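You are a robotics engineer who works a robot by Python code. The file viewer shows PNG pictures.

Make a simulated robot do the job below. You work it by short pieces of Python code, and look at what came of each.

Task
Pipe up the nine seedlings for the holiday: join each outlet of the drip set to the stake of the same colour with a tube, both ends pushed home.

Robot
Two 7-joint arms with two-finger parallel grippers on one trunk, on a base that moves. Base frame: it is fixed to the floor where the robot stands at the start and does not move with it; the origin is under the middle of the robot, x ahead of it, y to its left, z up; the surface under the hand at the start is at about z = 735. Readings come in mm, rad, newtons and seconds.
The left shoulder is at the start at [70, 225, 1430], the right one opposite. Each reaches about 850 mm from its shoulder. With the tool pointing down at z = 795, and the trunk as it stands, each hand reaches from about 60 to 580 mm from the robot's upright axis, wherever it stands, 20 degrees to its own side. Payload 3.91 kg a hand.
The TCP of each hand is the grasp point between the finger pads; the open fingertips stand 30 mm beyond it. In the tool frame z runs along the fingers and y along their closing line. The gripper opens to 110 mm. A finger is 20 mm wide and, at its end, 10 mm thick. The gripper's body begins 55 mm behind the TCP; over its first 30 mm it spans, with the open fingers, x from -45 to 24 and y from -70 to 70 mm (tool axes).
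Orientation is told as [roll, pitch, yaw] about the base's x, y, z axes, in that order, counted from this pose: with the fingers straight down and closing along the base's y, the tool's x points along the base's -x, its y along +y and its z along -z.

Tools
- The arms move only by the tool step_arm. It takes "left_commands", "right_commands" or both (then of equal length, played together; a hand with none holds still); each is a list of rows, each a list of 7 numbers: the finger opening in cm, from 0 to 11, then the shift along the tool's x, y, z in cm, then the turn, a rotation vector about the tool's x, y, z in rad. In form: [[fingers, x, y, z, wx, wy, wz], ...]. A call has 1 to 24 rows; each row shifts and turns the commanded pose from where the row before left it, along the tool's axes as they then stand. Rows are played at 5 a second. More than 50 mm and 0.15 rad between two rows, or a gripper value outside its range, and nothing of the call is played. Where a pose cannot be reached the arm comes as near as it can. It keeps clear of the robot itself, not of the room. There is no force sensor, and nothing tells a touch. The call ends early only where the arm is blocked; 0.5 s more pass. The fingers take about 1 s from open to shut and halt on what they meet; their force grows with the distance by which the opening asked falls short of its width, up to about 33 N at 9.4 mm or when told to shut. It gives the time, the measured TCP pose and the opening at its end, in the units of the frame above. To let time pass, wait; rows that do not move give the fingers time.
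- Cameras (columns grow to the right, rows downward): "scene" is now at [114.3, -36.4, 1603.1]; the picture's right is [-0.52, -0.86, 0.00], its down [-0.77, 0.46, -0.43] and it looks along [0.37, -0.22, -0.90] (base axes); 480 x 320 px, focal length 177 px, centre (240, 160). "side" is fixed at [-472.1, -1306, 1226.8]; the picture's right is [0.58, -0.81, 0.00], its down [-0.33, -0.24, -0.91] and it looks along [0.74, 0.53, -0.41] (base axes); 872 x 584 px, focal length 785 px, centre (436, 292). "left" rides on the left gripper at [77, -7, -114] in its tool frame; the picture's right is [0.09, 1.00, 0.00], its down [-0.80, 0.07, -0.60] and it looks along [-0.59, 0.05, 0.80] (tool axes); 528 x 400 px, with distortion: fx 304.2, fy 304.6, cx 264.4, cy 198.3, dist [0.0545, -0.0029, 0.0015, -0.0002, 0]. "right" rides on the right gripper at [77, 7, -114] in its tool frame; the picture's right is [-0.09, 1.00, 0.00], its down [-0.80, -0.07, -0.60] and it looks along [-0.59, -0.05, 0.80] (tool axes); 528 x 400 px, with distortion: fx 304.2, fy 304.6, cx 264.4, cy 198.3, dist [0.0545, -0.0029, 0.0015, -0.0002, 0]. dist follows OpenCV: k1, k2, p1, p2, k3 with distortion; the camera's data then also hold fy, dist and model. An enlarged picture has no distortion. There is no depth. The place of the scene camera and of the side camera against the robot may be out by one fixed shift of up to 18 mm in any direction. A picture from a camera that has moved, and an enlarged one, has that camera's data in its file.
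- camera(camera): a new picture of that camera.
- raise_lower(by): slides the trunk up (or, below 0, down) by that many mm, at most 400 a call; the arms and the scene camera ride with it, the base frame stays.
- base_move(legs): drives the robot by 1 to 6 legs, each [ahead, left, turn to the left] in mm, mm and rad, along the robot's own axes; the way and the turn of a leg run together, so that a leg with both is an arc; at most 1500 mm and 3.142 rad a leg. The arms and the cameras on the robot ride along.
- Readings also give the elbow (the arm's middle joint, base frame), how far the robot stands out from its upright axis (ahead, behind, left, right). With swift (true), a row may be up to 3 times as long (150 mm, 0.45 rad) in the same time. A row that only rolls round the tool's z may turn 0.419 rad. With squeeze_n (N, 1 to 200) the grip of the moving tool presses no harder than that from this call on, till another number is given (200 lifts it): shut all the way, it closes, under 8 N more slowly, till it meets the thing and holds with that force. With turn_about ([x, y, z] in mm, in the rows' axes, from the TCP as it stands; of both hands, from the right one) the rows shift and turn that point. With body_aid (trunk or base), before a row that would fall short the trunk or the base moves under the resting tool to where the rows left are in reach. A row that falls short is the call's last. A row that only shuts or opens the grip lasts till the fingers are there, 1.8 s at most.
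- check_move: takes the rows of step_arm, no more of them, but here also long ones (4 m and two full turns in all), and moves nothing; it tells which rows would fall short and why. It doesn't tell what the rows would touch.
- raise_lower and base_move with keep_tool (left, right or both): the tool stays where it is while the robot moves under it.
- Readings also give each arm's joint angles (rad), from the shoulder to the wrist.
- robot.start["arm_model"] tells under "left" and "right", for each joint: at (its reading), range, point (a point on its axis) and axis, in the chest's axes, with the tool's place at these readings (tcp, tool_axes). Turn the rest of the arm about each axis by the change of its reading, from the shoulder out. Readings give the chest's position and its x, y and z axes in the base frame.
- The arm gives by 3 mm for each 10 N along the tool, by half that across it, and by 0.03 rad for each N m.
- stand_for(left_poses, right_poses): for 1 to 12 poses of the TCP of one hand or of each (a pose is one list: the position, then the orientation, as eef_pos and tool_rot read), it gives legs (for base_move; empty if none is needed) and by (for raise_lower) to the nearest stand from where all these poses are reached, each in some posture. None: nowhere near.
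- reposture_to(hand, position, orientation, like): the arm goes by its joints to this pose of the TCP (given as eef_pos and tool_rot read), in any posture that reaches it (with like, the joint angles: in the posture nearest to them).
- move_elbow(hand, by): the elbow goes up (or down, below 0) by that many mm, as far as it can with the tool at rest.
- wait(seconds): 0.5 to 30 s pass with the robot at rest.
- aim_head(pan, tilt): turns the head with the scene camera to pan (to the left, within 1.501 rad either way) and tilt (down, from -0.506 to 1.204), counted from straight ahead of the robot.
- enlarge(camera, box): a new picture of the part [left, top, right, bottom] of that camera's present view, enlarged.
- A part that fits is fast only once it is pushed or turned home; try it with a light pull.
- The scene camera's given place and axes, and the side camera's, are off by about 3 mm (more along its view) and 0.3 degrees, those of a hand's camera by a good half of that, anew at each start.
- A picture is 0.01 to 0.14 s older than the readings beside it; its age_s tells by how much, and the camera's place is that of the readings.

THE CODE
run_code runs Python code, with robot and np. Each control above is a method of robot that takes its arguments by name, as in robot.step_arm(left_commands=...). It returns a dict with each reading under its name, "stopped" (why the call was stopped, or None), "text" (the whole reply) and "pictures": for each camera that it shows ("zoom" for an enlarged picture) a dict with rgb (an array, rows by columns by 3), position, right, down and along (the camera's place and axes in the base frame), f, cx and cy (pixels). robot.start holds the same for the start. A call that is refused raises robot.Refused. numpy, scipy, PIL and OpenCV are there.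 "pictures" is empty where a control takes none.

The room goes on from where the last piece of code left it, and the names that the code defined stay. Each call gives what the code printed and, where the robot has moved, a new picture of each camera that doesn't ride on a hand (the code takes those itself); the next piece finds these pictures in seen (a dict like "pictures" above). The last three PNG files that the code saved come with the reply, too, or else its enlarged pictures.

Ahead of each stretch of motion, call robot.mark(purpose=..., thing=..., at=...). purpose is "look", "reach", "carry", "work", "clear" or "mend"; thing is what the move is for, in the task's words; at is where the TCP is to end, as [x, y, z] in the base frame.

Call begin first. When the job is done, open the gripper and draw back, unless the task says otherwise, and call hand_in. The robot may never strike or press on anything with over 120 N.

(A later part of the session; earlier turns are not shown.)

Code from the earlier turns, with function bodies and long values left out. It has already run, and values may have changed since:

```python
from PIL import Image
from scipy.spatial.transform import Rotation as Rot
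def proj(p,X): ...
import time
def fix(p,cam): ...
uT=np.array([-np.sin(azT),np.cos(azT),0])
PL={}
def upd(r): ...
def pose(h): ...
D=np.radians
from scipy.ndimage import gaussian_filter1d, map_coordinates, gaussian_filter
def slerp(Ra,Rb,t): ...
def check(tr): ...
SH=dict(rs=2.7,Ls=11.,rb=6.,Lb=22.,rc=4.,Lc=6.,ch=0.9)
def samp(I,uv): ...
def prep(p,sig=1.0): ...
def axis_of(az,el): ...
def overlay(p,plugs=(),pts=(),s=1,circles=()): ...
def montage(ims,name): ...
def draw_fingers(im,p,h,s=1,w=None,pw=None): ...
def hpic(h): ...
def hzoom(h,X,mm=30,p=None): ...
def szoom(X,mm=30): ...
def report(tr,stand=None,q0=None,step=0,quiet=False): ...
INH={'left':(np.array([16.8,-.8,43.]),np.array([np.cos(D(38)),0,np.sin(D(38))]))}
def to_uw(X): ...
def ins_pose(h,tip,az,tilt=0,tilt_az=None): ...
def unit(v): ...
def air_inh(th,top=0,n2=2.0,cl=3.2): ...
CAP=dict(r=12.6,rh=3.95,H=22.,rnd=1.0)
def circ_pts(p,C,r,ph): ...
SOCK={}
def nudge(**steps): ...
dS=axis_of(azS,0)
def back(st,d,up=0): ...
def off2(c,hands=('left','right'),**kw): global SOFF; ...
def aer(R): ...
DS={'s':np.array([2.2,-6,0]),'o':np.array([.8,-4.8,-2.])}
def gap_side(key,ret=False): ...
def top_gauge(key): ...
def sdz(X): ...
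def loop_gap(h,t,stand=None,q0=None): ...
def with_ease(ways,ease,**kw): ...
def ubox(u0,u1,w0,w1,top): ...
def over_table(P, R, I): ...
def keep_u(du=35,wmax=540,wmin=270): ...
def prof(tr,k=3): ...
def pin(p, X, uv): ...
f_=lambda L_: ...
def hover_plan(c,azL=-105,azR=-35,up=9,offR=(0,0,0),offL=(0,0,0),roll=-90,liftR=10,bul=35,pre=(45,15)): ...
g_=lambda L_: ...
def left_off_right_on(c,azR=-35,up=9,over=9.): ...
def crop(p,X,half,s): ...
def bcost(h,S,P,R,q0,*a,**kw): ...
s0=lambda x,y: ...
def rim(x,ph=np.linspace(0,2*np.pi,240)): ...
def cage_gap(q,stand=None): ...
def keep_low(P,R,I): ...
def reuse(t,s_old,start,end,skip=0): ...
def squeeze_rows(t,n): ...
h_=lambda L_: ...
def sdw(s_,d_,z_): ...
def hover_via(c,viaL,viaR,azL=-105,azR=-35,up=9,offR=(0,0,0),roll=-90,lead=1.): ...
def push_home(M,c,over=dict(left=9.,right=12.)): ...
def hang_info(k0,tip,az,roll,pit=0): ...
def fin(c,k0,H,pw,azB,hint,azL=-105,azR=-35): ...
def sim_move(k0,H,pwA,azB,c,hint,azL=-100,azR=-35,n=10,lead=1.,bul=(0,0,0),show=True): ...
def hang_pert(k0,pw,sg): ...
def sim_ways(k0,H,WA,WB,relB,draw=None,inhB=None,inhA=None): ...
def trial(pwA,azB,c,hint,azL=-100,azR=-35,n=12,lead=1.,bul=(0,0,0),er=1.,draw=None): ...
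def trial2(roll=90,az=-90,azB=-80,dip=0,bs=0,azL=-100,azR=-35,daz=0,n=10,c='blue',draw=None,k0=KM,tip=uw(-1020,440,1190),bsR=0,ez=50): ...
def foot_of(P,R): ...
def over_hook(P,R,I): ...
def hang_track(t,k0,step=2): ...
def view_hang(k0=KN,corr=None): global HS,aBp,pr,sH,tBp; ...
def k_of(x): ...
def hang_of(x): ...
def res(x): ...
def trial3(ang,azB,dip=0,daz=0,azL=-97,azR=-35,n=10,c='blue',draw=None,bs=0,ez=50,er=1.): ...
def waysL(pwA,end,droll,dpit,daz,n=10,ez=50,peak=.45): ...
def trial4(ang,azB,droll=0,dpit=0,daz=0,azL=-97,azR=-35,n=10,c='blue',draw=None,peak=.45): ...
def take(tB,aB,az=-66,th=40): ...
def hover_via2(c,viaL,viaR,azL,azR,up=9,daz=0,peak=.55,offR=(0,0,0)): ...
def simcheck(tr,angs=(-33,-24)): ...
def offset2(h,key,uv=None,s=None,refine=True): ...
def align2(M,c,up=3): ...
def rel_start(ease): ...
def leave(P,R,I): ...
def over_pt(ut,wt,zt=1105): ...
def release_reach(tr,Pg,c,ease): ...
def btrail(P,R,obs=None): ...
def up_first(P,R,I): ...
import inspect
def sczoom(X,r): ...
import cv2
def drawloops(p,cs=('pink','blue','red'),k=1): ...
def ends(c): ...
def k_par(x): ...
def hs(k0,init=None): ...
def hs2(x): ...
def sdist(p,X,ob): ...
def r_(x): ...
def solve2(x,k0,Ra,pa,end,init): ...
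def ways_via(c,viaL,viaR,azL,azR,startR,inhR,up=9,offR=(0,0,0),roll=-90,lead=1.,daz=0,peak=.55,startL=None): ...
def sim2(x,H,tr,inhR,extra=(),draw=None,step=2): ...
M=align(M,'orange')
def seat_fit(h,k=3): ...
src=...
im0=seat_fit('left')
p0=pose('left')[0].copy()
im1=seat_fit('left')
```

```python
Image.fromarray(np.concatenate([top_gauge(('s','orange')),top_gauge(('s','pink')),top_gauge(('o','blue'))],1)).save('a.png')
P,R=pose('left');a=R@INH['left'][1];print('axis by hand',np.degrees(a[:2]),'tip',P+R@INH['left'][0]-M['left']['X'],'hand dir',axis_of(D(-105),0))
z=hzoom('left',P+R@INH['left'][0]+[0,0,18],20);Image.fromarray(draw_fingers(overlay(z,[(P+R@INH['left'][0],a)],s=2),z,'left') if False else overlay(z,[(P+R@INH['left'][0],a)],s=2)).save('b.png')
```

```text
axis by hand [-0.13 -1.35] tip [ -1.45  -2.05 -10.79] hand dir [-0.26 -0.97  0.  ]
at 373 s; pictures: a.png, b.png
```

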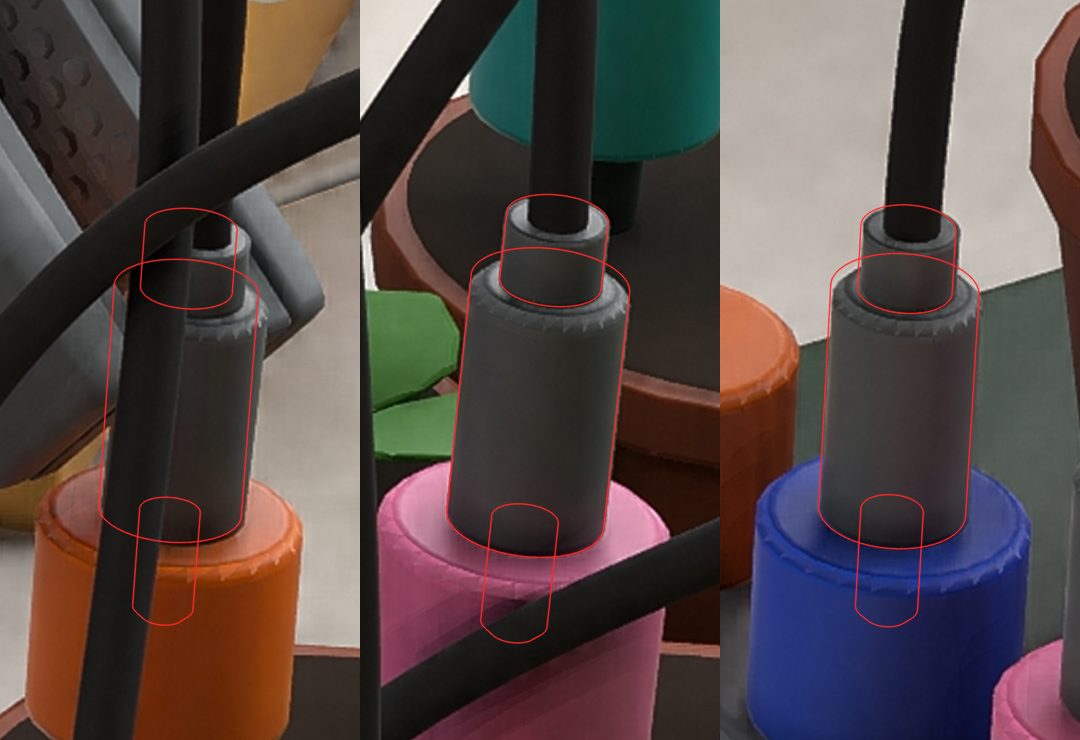

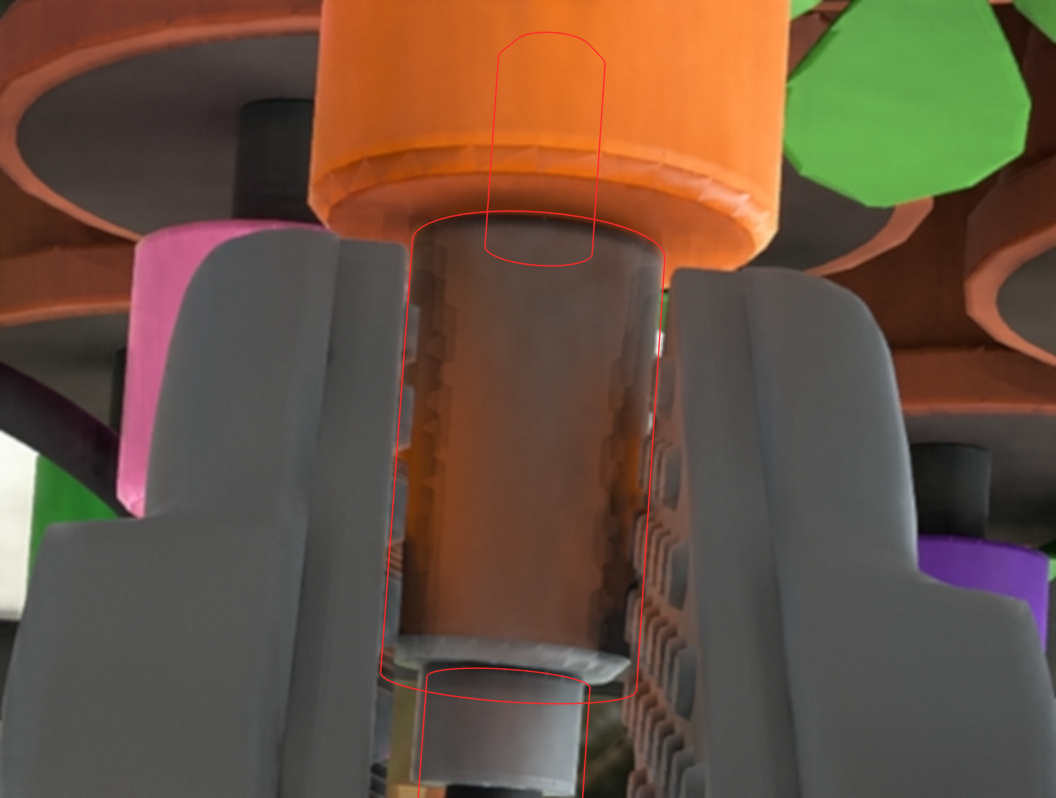

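```python
b=-axis_of(D(-110),0)*2.2
nudge(left=[(b*.5,0),(b*.5,0)]);time.sleep(.4)
im1=seat_fit('left');print(gap_side(('s','orange'))[:2]);montage([im1,top_gauge(('s','orange'))],'a.png')
```

```text
cap shift -0.750000000000008 0.09999999999999964 rim gap 0.45 view el 15.1
(np.float64(-0.44999999999999907), 56)
at 374 s; pictures: scene, side, a.png
```

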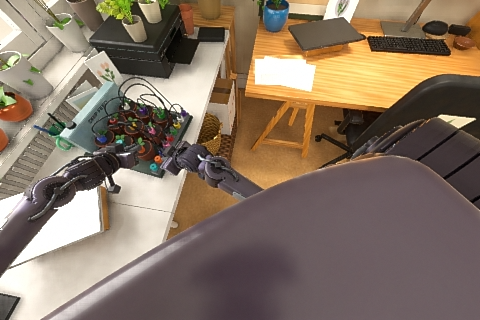

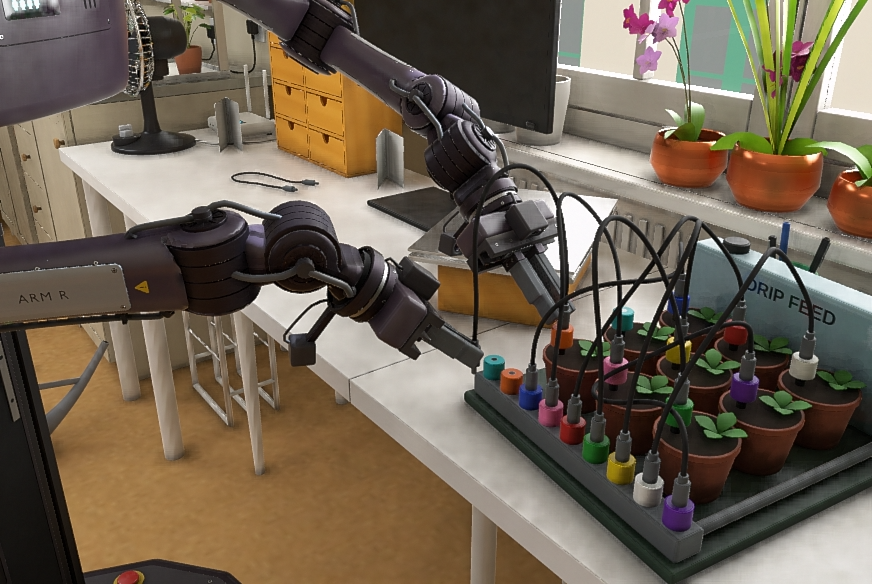

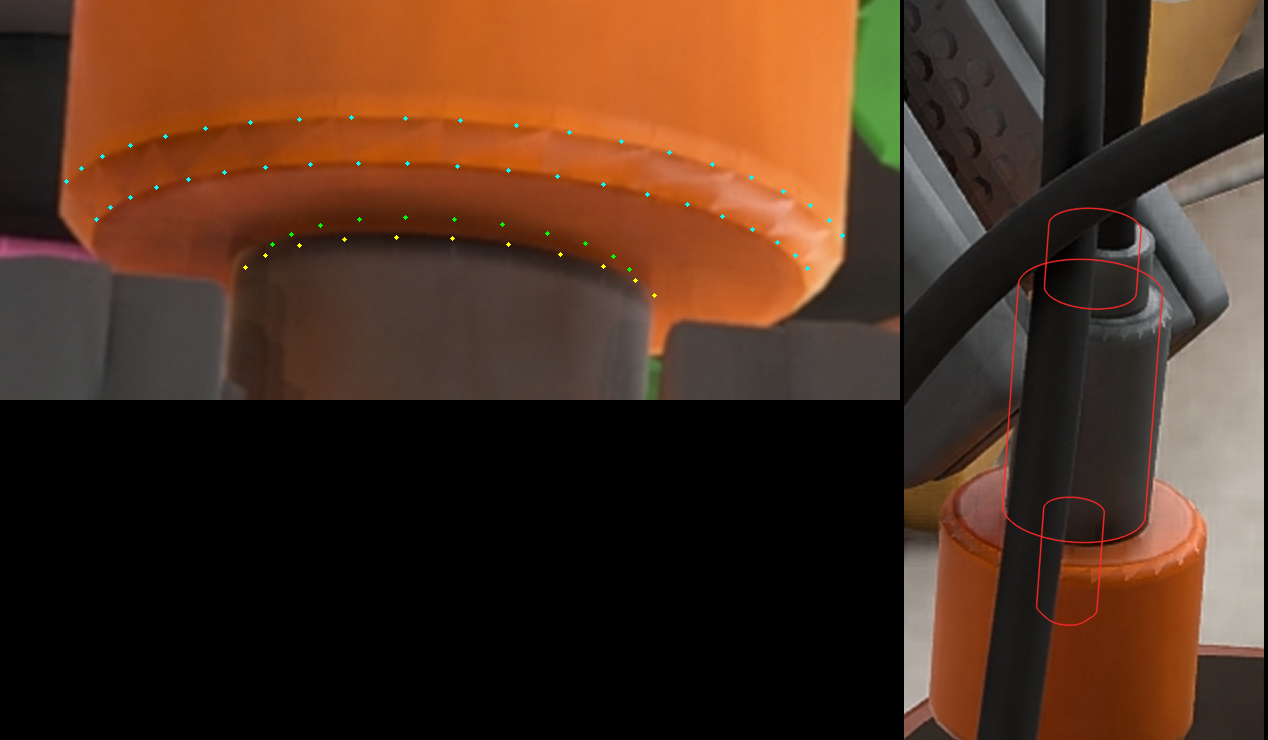

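```python
p0=pose('left')[0].copy()
nudge(left=[([0,0,4.5],0),([0,0,4.5],0)]);time.sleep(.4)
im1=seat_fit('left');print(pose('left')[0]-p0,gap_side(('s','orange'))[:2]);montage([im1,top_gauge(('s','orange'))],'a.png')
P,R=pose('left');a=R@INH['left'][1];print('axis by hand',np.degrees(a[:2]),'tip',P+R@INH['left'][0]-M['left']['X'])
```

```text
cap shift -0.6500000000000083 0.09999999999999964 rim gap 0.45 view el 15.8
[ 1.3   0.15 -0.47] (np.float64(-0.44999999999999907), 56)
axis by hand [-0.05 -0.75] tip [ -0.01  -1.4  -11.51]
at 374 s; pictures: scene, side, a.png
```

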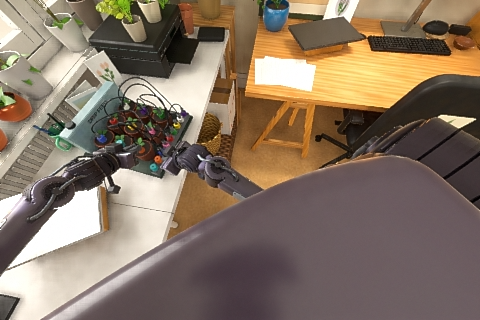

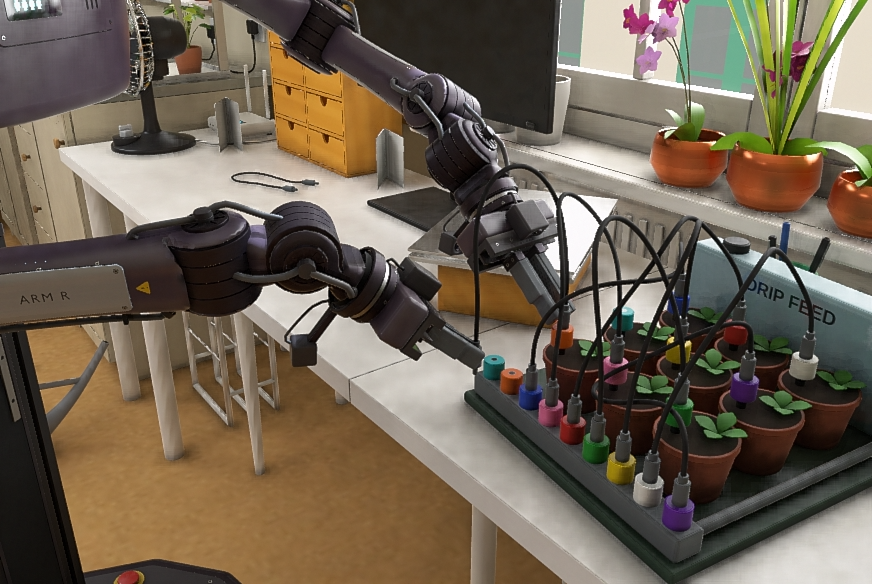

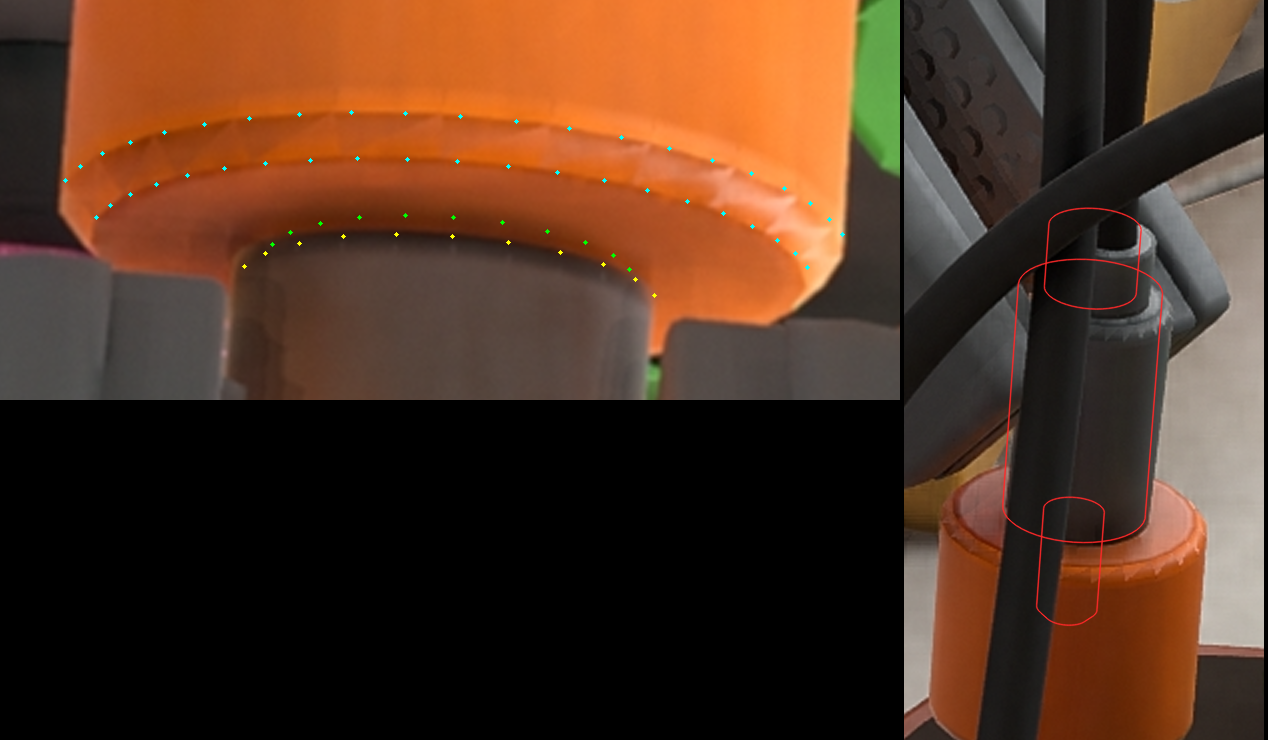

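```python
C=SOCK['s','orange'];hp=hpic('right');print(sdz(hp['position']),proj(hp,C+DS['o']))
z=hzoom('right',C+DS['o']+[0,0,8],12,p=hp);montage([hp['rgb'],overlay(z,s=2)],'a.png')
```

```text
[-202. -205.  862.] [[284.18 189.16]]
at 374 s; pictures: a.png
```

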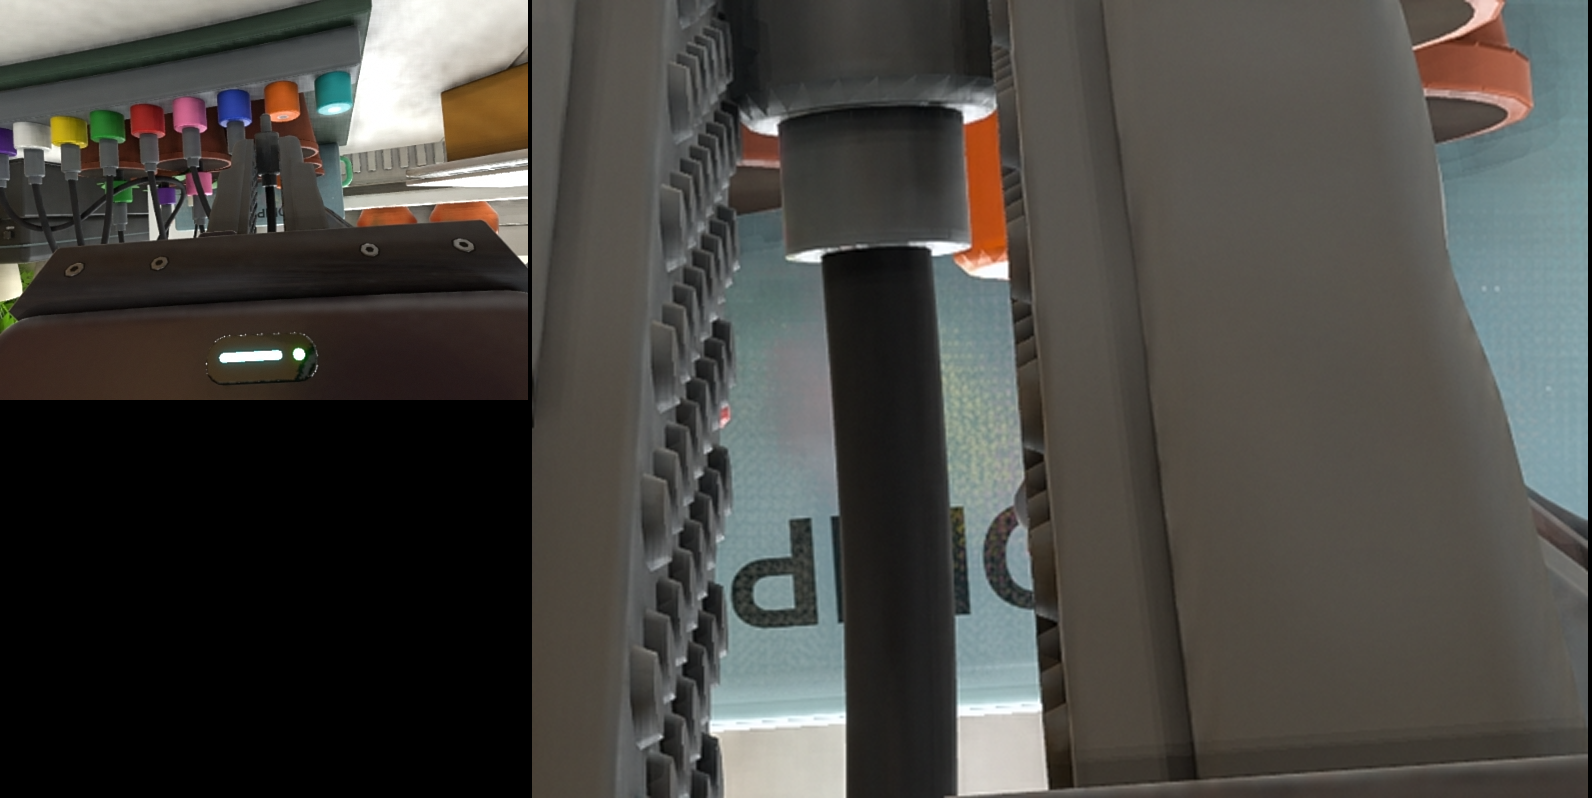

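```python
def plug_edges(key,sides=(1,-1)):
    C=SOCK[key];s=szoom(C+[0,0,12],14);v=unit(s['position']-C);e1=unit(np.cross([0,0,1.],v));mm=s['f']/((C-s['position'])@s['along']);I=prep(s);out={}
    def edge(Cc,r,sg,zs,span=1.6):
        res=[]
        for z_ in zs:
            xs=np.arange(-span,span,.04);X=Cc+[0,0,z_]+e1*(sg*r+xs[:,None]);uv=proj(s,X);n=np.array([1.,0]);g=np.linalg.norm(samp(I,uv+n*1.2)-samp(I,uv-n*1.2),axis=1);res.append((xs[g.argmax()],g.max()))
        return np.array(res)
    for sg in sides:
        zs=np.arange(1,19,1.5);r=edge(C,SH['rb'],sg,zs);ok=abs(r[:,0]-np.median(r[:,0]))<.6;p=np.polyfit(zs[ok],r[ok,0],1) if ok.sum()>3 else [np.nan]*2
        c=edge(C,CAP['r'],sg,np.arange(-12,-2,1.5));out[sg]=('x0 %.2f tilt %.1f n%d cap %.2f'%(p[1],np.degrees(p[0]),ok.sum(),np.median(c[:,0])))
    return out
for key in [('s','orange'),('s','pink'),('s','purple'),('s','white'),('s','green'),('o','blue'),('o','pink'),('o','red'),('o','green'),('o','yellow'),('o','white'),('o','purple')]: print(key,plug_edges(key))
```

```text
('s', 'orange') {1: 'x0 0.29 tilt 2.3 n11 cap -0.08', -1: 'x0 0.36 tilt 3.1 n11 cap 0.28'}
('s', 'pink') {1: 'x0 0.14 tilt 0.1 n11 cap 0.12', -1: 'x0 0.15 tilt -1.6 n10 cap 0.64'}
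('s', 'purple') {1: 'x0 0.08 tilt -0.4 n11 cap 0.04', -1: 'x0 -0.10 tilt -0.9 n11 cap 0.12'}
('s', 'white') {1: 'x0 0.03 tilt -1.4 n11 cap 0.08', -1: 'x0 -0.07 tilt 0.2 n12 cap 0.04'}
('s', 'green') {1: 'x0 0.07 tilt -0.5 n11 cap 0.08', -1: 'x0 -0.25 tilt -0.7 n9 cap 0.08'}
('o', 'blue') {1: 'x0 0.21 tilt -0.3 n12 cap 0.00', -1: 'x0 0.25 tilt -0.5 n11 cap 0.12'}
('o', 'pink') {1: 'x0 0.13 tilt 0.3 n12 cap 0.08', -1: 'x0 -0.21 tilt 1.5 n12 cap 0.04'}
('o', 'red') {1: 'x0 0.16 tilt 0.9 n12 cap 0.08', -1: 'x0 0.01 tilt -0.1 n12 cap 0.00'}
('o', 'green') {1: 'x0 0.17 tilt 0.6 n12 cap 0.12', -1: 'x0 -0.08 tilt -0.2 n12 cap -0.04'}
('o', 'yellow') {1: 'x0 0.18 tilt 0.3 n11 cap 0.20', -1: 'x0 0.02 tilt -0.7 n12 cap 0.00'}
('o', 'white') {1: 'x0 0.23 tilt 1.3 n11 cap 0.16', -1: 'x0 0.09 tilt 0.2 n12 cap 0.00'}
('o', 'purple') {1: 'x0 -0.03 tilt 0.8 n11 cap 0.04', -1: 'x0 -0.07 tilt -0.6 n11 cap 0.16'}
at 374 s; pictures: 1119_zoom.png, 1120_zoom.png, 1121_zoom.png
```

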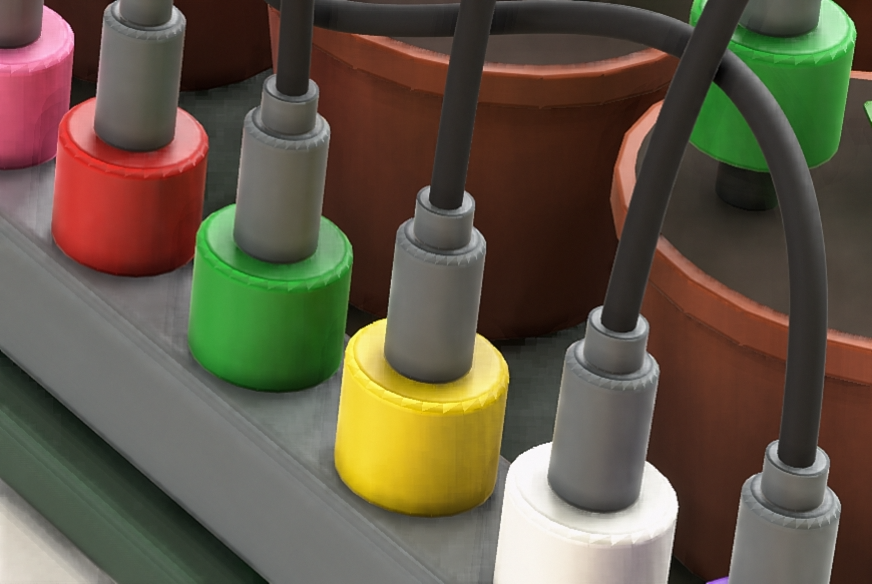

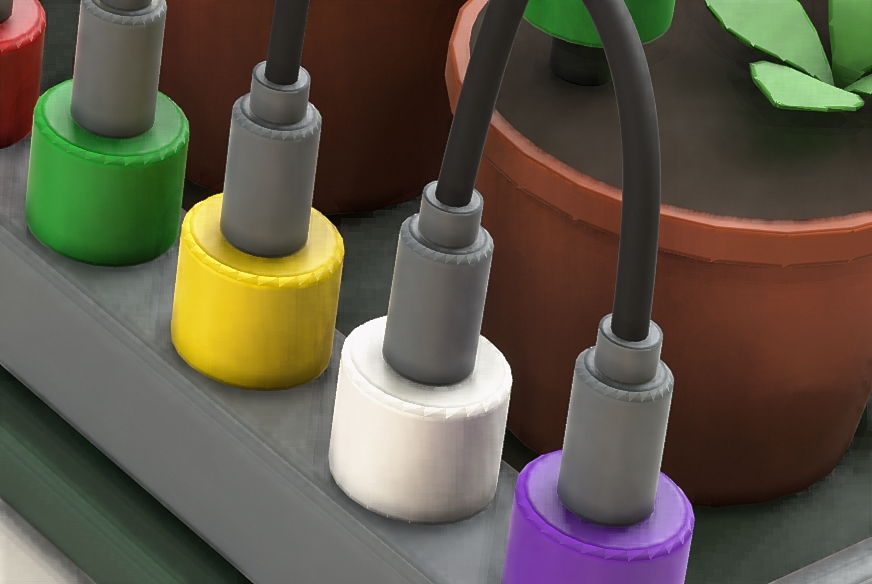

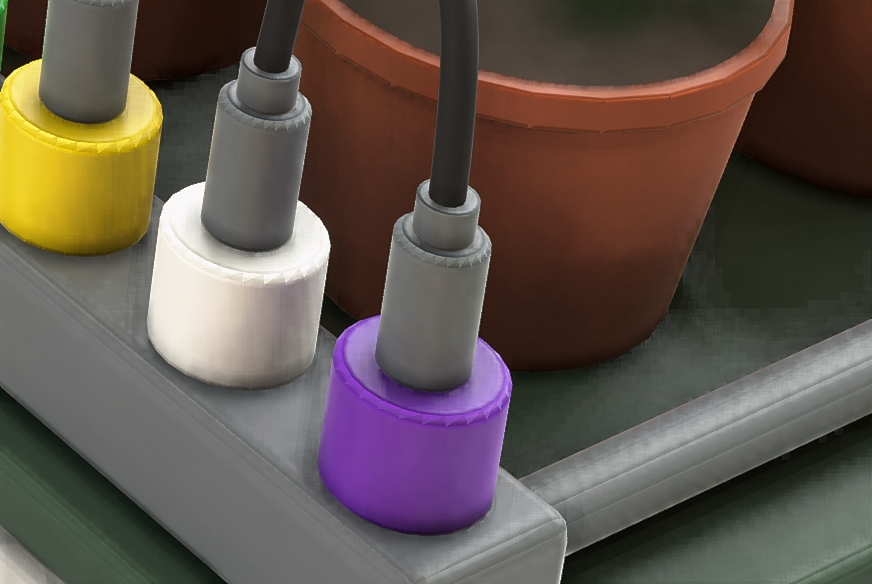

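```python
def tilt_push(h,ang,az,down,n=3):
    # turn the hand about the plug's shoulder so that the plug's top comes back toward the hand; then press
    P,R=pose(h);Q=P+R@(INH[h][0]-INH[h][1]*10.6);w=np.cross([0,0,1.],-axis_of(az,0))*ang/n;rows=[]
    for i in range(n):
        Rw=Rot.from_rotvec(w).as_matrix();d=(Rw-np.eye(3))@(P-Q)+[0,0,-down/n];rows.append([0.]+[float(v) for v in R.T@d/10]+[float(v) for v in R.T@w]);P=P+d;Q=Q+[0,0,-down/n];R=Rw@R
    r=upd(robot.step_arm(**{h+'_commands':rows}));print(r['stopped'])
tilt_push('left',D(3.5),D(-105),6);time.sleep(.4)
im1=seat_fit('left');print(gap_side(('s','orange'))[:2],plug_edges(('s','orange')));montage([im1,top_gauge(('s','orange'))],'a.png')
```

```text
None
cap shift -0.6000000000000085 0.2999999999999998 rim gap -0.05 view el 12.4
(np.float64(-0.29999999999999893), 76) {1: 'x0 0.08 tilt 0.2 n11 cap -0.08', -1: 'x0 -0.16 tilt 4.8 n10 cap 0.28'}
at 375 s; pictures: scene, side, a.png
```

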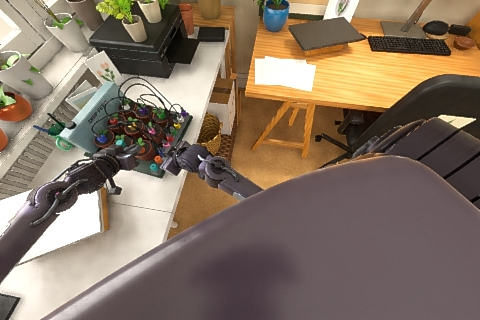

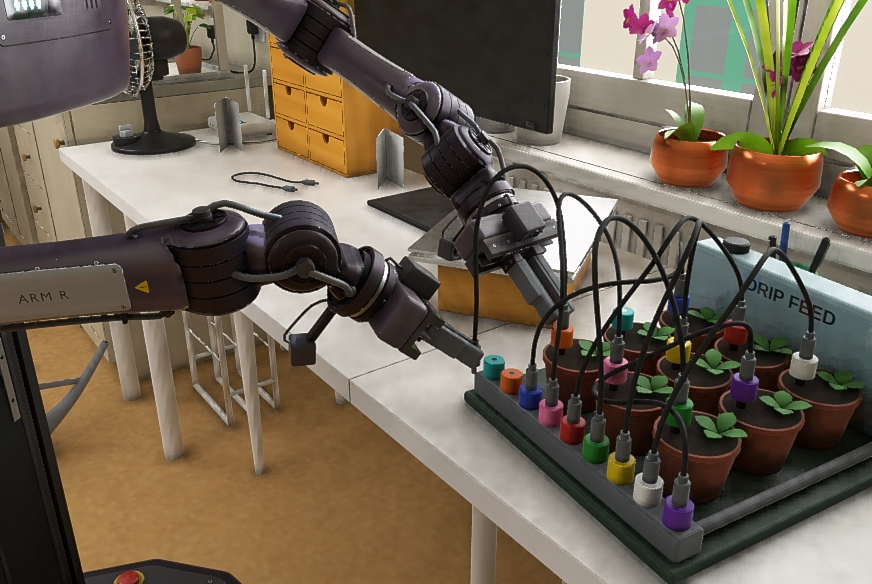

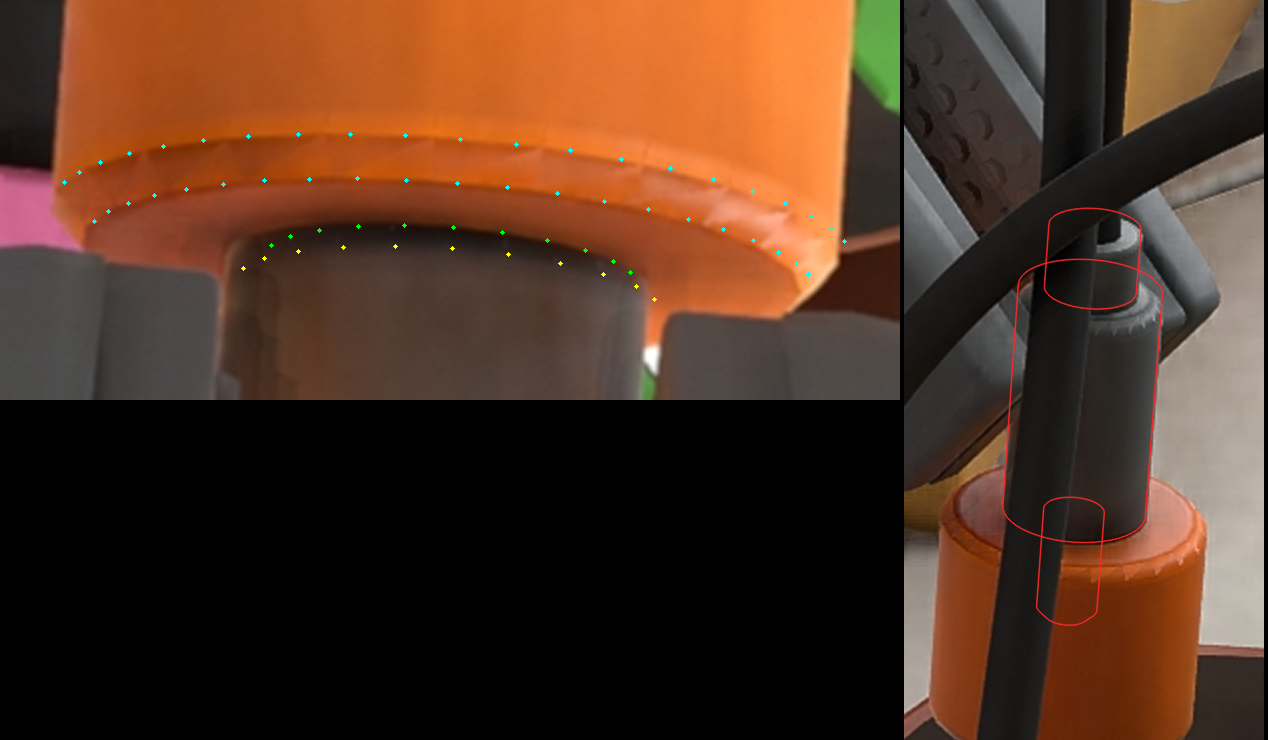

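```python
ease=dict(left=10.);st=rel_start(ease);a=back(st['left'],50,35);Pr,Rr=ins_pose('right',SOCK['o','orange']+DS['o']+[0,0,9],D(-35))
tr=with_ease({'left':[a,(a[0]+uT*30+dS*15+[0,0,15],a[1],26)],'right':[(st['right'][0]*.7+Pr*.3+[0,0,3],slerp(st['right'][1],Rr,.5),0),(Pr,Rr,0)]},ease,v=30,slow_end=1)
q=report(tr);print(check(tr),loop_gap('right',tr['right']),loop_gap('left',tr['left']))
```

```text
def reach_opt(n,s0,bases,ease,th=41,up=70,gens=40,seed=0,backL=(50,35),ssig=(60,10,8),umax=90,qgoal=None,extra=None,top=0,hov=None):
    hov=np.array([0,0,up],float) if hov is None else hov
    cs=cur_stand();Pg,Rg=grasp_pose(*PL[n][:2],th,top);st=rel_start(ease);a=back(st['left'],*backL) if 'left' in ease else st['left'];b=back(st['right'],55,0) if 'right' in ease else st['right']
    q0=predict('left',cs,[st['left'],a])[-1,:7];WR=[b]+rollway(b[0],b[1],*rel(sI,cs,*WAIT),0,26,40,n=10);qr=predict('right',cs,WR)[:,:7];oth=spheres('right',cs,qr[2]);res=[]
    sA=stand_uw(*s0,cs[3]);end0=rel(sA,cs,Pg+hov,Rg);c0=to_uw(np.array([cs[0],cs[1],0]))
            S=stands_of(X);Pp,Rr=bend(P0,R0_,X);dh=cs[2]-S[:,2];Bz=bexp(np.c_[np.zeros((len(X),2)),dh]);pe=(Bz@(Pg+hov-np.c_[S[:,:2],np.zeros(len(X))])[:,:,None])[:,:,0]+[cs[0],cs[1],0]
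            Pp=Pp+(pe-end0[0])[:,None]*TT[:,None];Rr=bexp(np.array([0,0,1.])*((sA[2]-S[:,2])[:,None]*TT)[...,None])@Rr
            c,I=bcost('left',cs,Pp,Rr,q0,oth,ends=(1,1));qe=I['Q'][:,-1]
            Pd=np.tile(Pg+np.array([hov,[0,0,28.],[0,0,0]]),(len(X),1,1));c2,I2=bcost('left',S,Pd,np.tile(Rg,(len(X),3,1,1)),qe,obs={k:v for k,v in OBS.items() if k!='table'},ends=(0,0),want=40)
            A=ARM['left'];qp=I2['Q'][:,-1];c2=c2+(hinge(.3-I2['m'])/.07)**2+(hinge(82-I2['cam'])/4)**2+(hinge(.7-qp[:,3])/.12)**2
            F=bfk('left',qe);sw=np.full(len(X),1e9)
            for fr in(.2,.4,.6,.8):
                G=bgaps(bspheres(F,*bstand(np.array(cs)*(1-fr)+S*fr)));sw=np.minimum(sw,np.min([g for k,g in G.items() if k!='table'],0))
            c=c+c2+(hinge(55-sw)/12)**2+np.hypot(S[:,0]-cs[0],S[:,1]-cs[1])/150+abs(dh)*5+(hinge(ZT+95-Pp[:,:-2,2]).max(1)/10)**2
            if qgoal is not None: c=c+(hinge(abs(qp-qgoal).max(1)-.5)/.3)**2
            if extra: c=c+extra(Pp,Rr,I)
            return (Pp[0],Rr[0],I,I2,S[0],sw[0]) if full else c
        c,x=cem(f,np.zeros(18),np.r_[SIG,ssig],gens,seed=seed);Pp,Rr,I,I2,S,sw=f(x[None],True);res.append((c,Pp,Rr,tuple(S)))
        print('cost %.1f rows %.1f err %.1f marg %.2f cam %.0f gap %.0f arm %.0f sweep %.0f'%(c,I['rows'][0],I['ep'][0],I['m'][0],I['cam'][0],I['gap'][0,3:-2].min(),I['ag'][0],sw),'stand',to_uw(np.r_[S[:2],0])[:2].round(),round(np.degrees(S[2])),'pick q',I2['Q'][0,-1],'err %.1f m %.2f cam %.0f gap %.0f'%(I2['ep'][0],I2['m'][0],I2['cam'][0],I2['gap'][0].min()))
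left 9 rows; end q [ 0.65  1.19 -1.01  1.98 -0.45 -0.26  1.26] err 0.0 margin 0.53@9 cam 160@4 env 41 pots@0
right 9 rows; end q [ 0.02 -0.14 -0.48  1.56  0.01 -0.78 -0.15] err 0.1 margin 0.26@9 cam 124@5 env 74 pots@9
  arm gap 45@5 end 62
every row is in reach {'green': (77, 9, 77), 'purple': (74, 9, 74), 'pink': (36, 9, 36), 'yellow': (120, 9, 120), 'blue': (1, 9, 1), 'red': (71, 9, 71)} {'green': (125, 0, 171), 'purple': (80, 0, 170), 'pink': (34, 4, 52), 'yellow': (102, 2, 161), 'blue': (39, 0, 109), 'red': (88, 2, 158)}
at 375 s; pictures: scene, side
```

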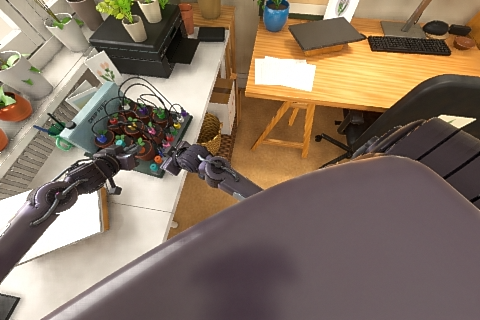

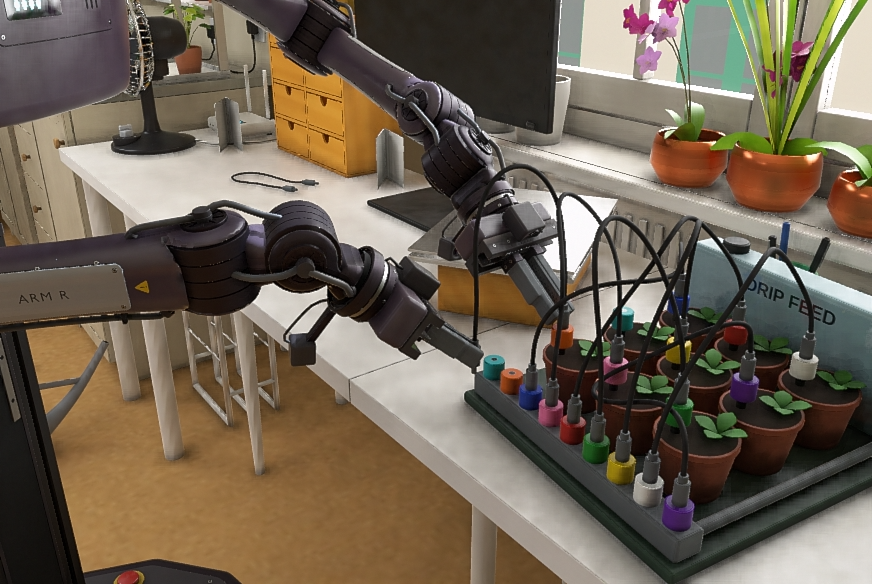

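```python
left_off_right_on('orange',over=10.)
M=off2('orange',('right',));print(gap_side(('s','orange'))[:2],plug_edges(('s','orange')))
```

```text
left 9 rows; end q [ 0.65  1.19 -1.01  1.98 -0.45 -0.26  1.26] err 0.0 margin 0.53@9 cam 160@4 env 41 pots@0
right 9 rows; end q [ 0.02 -0.14 -0.48  1.56  0.01 -0.78 -0.15] err 0.1 margin 0.26@9 cam 124@5 env 74 pots@9
  arm gap 45@5 end 62
{'green': (77, 9, 77), 'purple': (74, 9, 74), 'pink': (36, 9, 36), 'yellow': (120, 9, 120), 'blue': (1, 9, 1), 'red': (71, 9, 71)}
left 9 rows; err [2.27 2.59 2.86] w 26.5 q [ 0.68  1.22 -1.02  2.   -0.47 -0.26  1.28]
right 9 rows; err [-0.21 -0.34 -1.01] w 10.9 q [ 0.02 -0.14 -0.49  1.56  0.02 -0.77 -0.15]
right ('o', 'orange') to mouth [-7.15  4.84 -3.7 ] miss 0.20 lean [ 2.9  -2.18] inh [18.11  0.43 39.49] th 43.4 
   mouth-SOCK [-5.37 -0.94  0.59] side moved [ 0.04 -0.06  0.01] soff [ 1.08 -1.55  2.49] (None, 0.02, 1.0) (1.0, 0.03, 0.98) (0.73, 0.06, -0.29) (None, 0.06, -0.04)
(np.float64(-0.349999999999999), 99) {1: 'x0 0.07 tilt -0.2 n12 cap -0.08', -1: 'x0 0.28 tilt 2.5 n11 cap 0.28'}
at 378 s; pictures: scene, side, a.png
```

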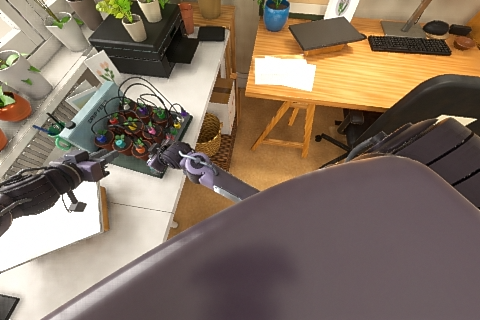

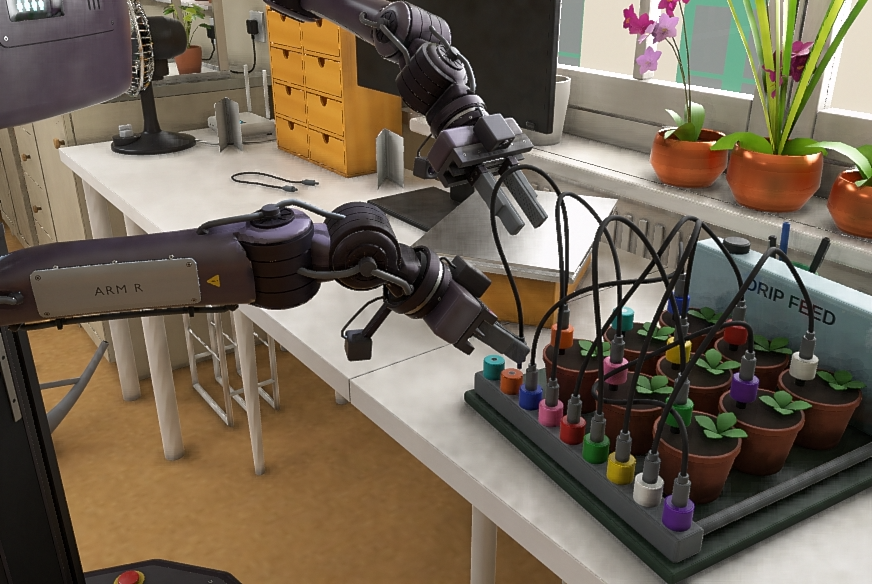

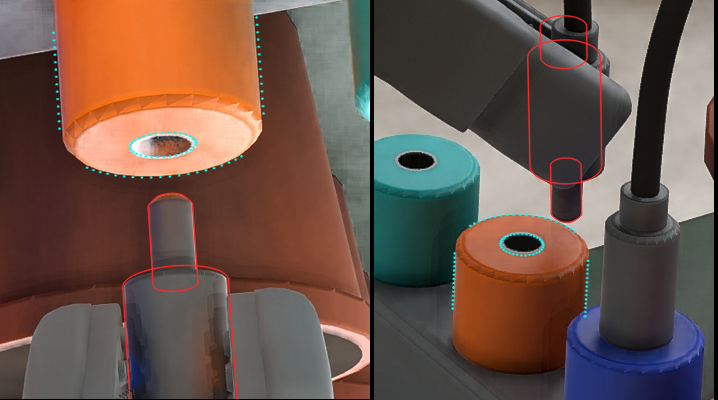

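```python
INH['right']=(INH['right'][0],air_inh(40)[1])
m=offset2('right',('o','orange'));M={'right':m};montage(m['ims'],'a.png')
```

```text
right ('o', 'orange') to mouth [-7.05  4.74 -3.65] miss 0.25 lean [ 0.11 -0.22] inh [18.23  0.42 39.6 ] soff [ 1.13 -1.35  2.55] (0.99, 0.05, 1.0) (1.0, 0.03, 0.94) (None, 0.05, -0.5) (None, 0.06, -0.04)
at 378 s; pictures: a.png
```

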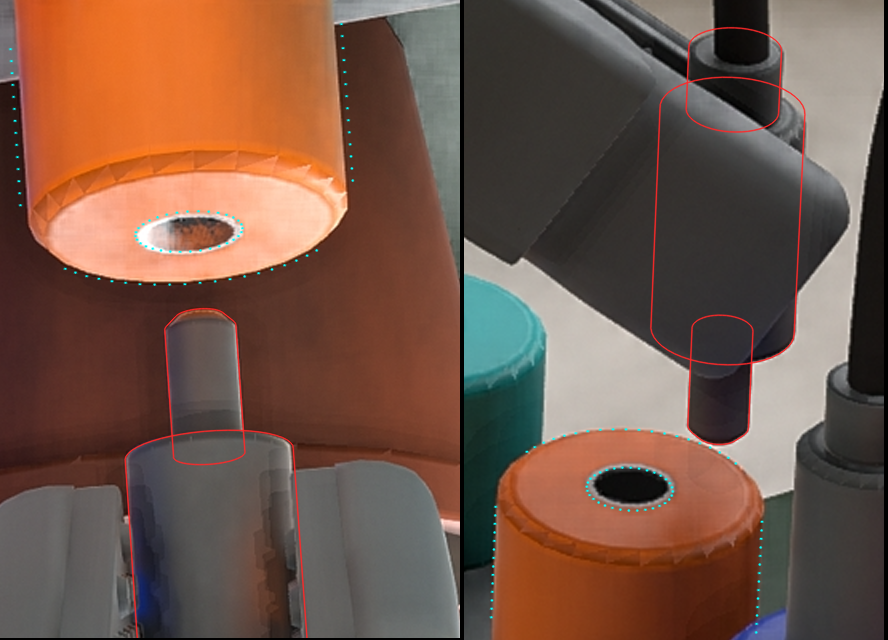

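```python
M=align2(M,'orange')
```

```text
right ('o', 'orange') to mouth [ 0.58  0.77 -3.42] miss 0.02 lean [0.06 0.24] inh [18.1   0.42 39.58] soff [ 1.25 -2.49  1.42] (1.0, 0.06, 0.99) (None, 0.11, 0.98) (None, 0.04, -0.47) (None, 0.04, -0.04)
at 379 s; pictures: scene, side, a.png
```

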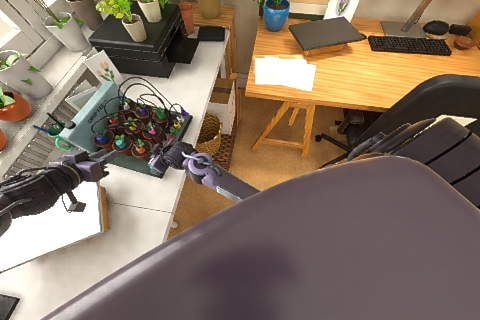

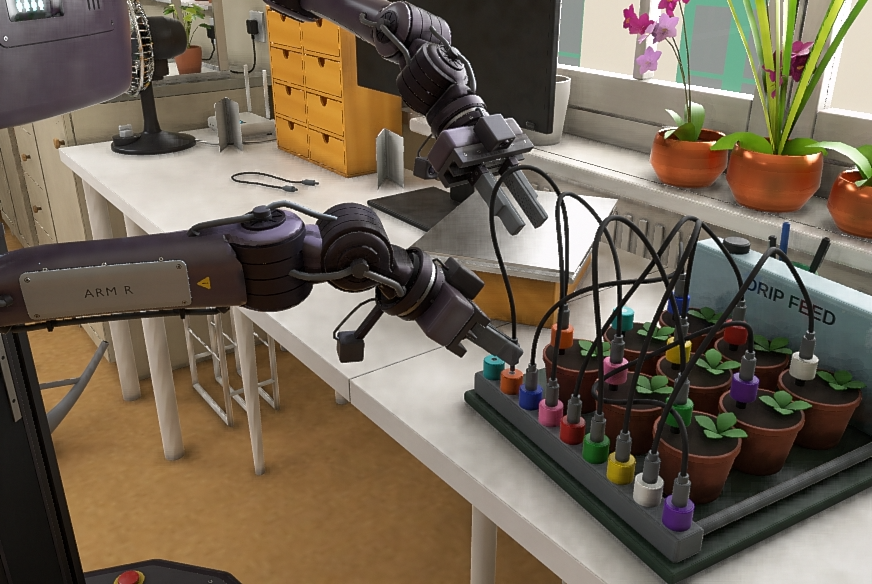

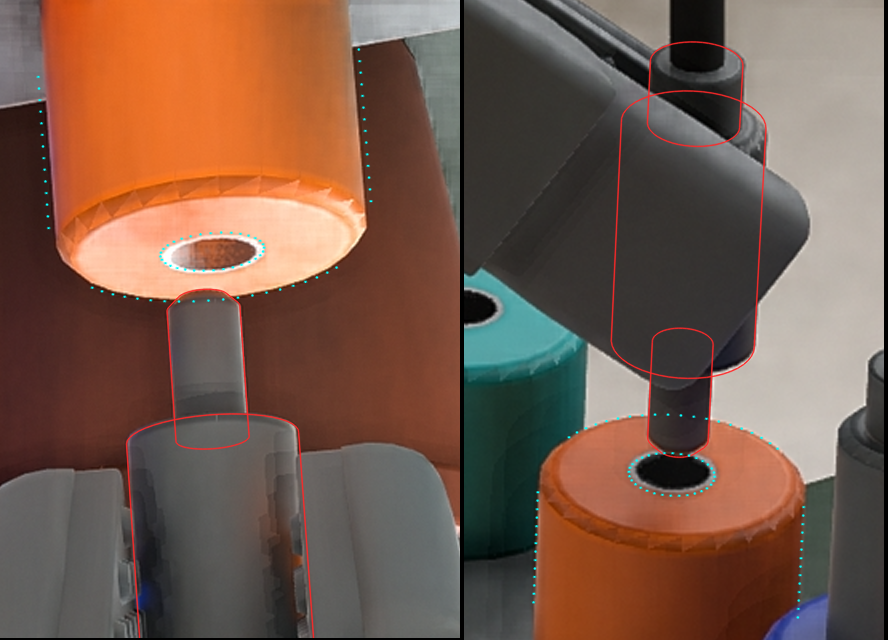

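```python
push_home(M,'orange',over=dict(left=10.,right=12.))
Image.fromarray(seat_fit('right')).save('b.png');print(plug_edges(('o','orange'),(1,)))
```

```text
right gauge -1.50 20 10.9
{'right': array([ -0.68,  -0.19, -11.7 ])}
cap shift -1.0658141036401503e-14 -0.1000000000000002 rim gap -0.5 view el 14.1
{1: 'x0 0.20 tilt -0.3 n7 cap 0.04'}
at 380 s; pictures: scene, side, a.png, b.png
```

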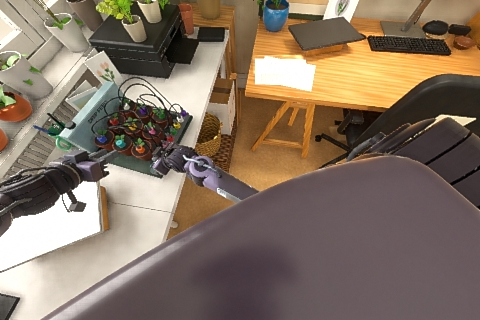

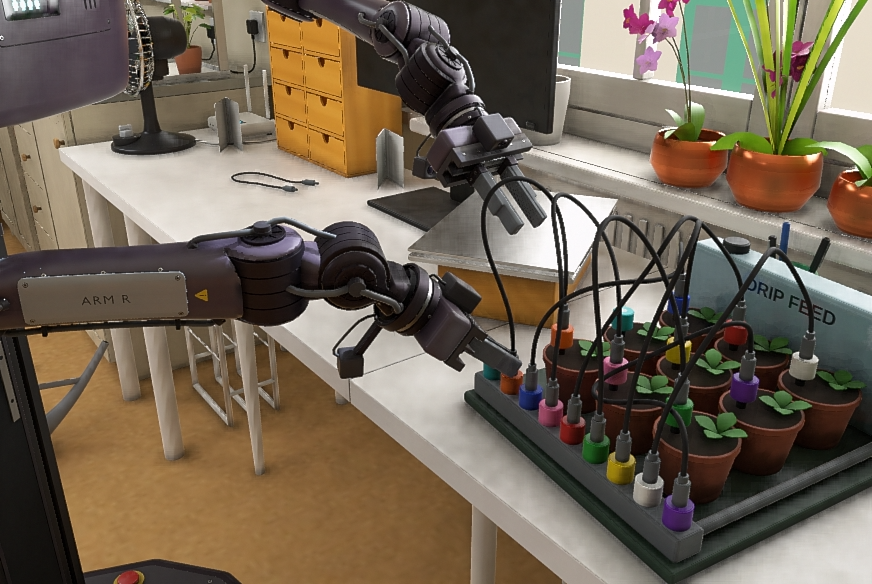

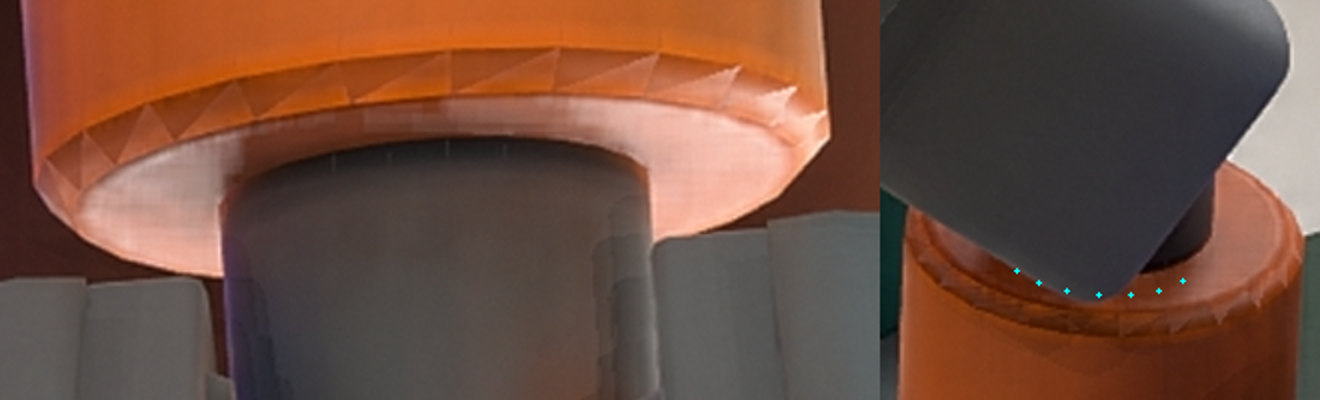

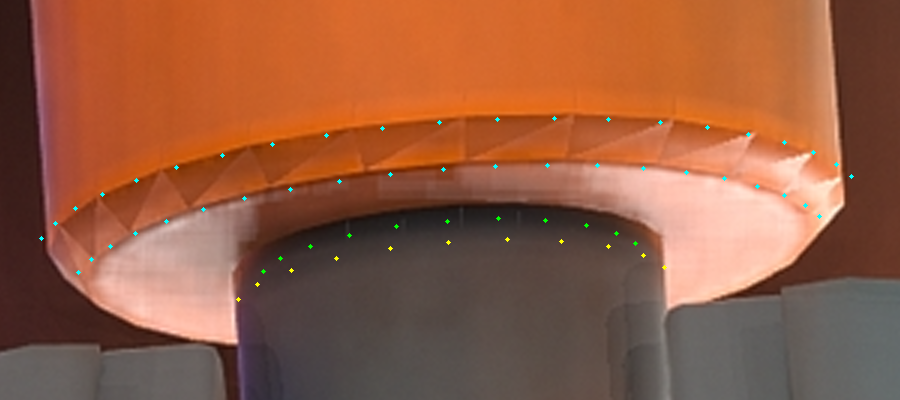

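```python
print({k:(to_uw(v[0]).round(),round(np.degrees(v[1]))) for k,v in PL.items()})
s=fix(robot.enlarge(camera='side',box=[215,145,335,215])['pictures']['zoom'],'side');Image.fromarray(s['rgb']).save('a.png');s5=s;print(s['rgb'].shape)
```

```text
{'T9n': (array([-745.,  428.,  742.]), -100), 'T9f': (array([-745.,  466.,  742.]), -104), 'T8n': (array([-434.,  465.,  742.]), -110), 'T8f': (array([-433.,  506.,  743.]), -112), 'T2l': (array([321., 399., 743.]), 160), 'T2r': (array([280., 401., 743.]), 166), 'T3l': (array([205., 404., 743.]), 160), 'T3r': (array([166., 403., 743.]), 158), 'T4a': (array([ 92., 555., 743.]), -142), 'T4b': (array([ 70., 589., 743.]), -141), 'T5f': (array([ 75., 747., 743.]), -66), 'T5n': (array([ 50., 709., 743.]), -72), 'T6f': (array([  2., 707., 743.]), 60), 'T6n': (array([  6., 663., 743.]), 68), 'T7f': (array([-74., 463., 743.]), 54), 'T7n': (array([-63., 422., 743.]), 58), 'T1r': (array([384., 491., 743.]), 166), 'T1l': (array([427., 492., 743.]), 158)}
(584, 872, 3)
at 380 s; pictures: a.png
```

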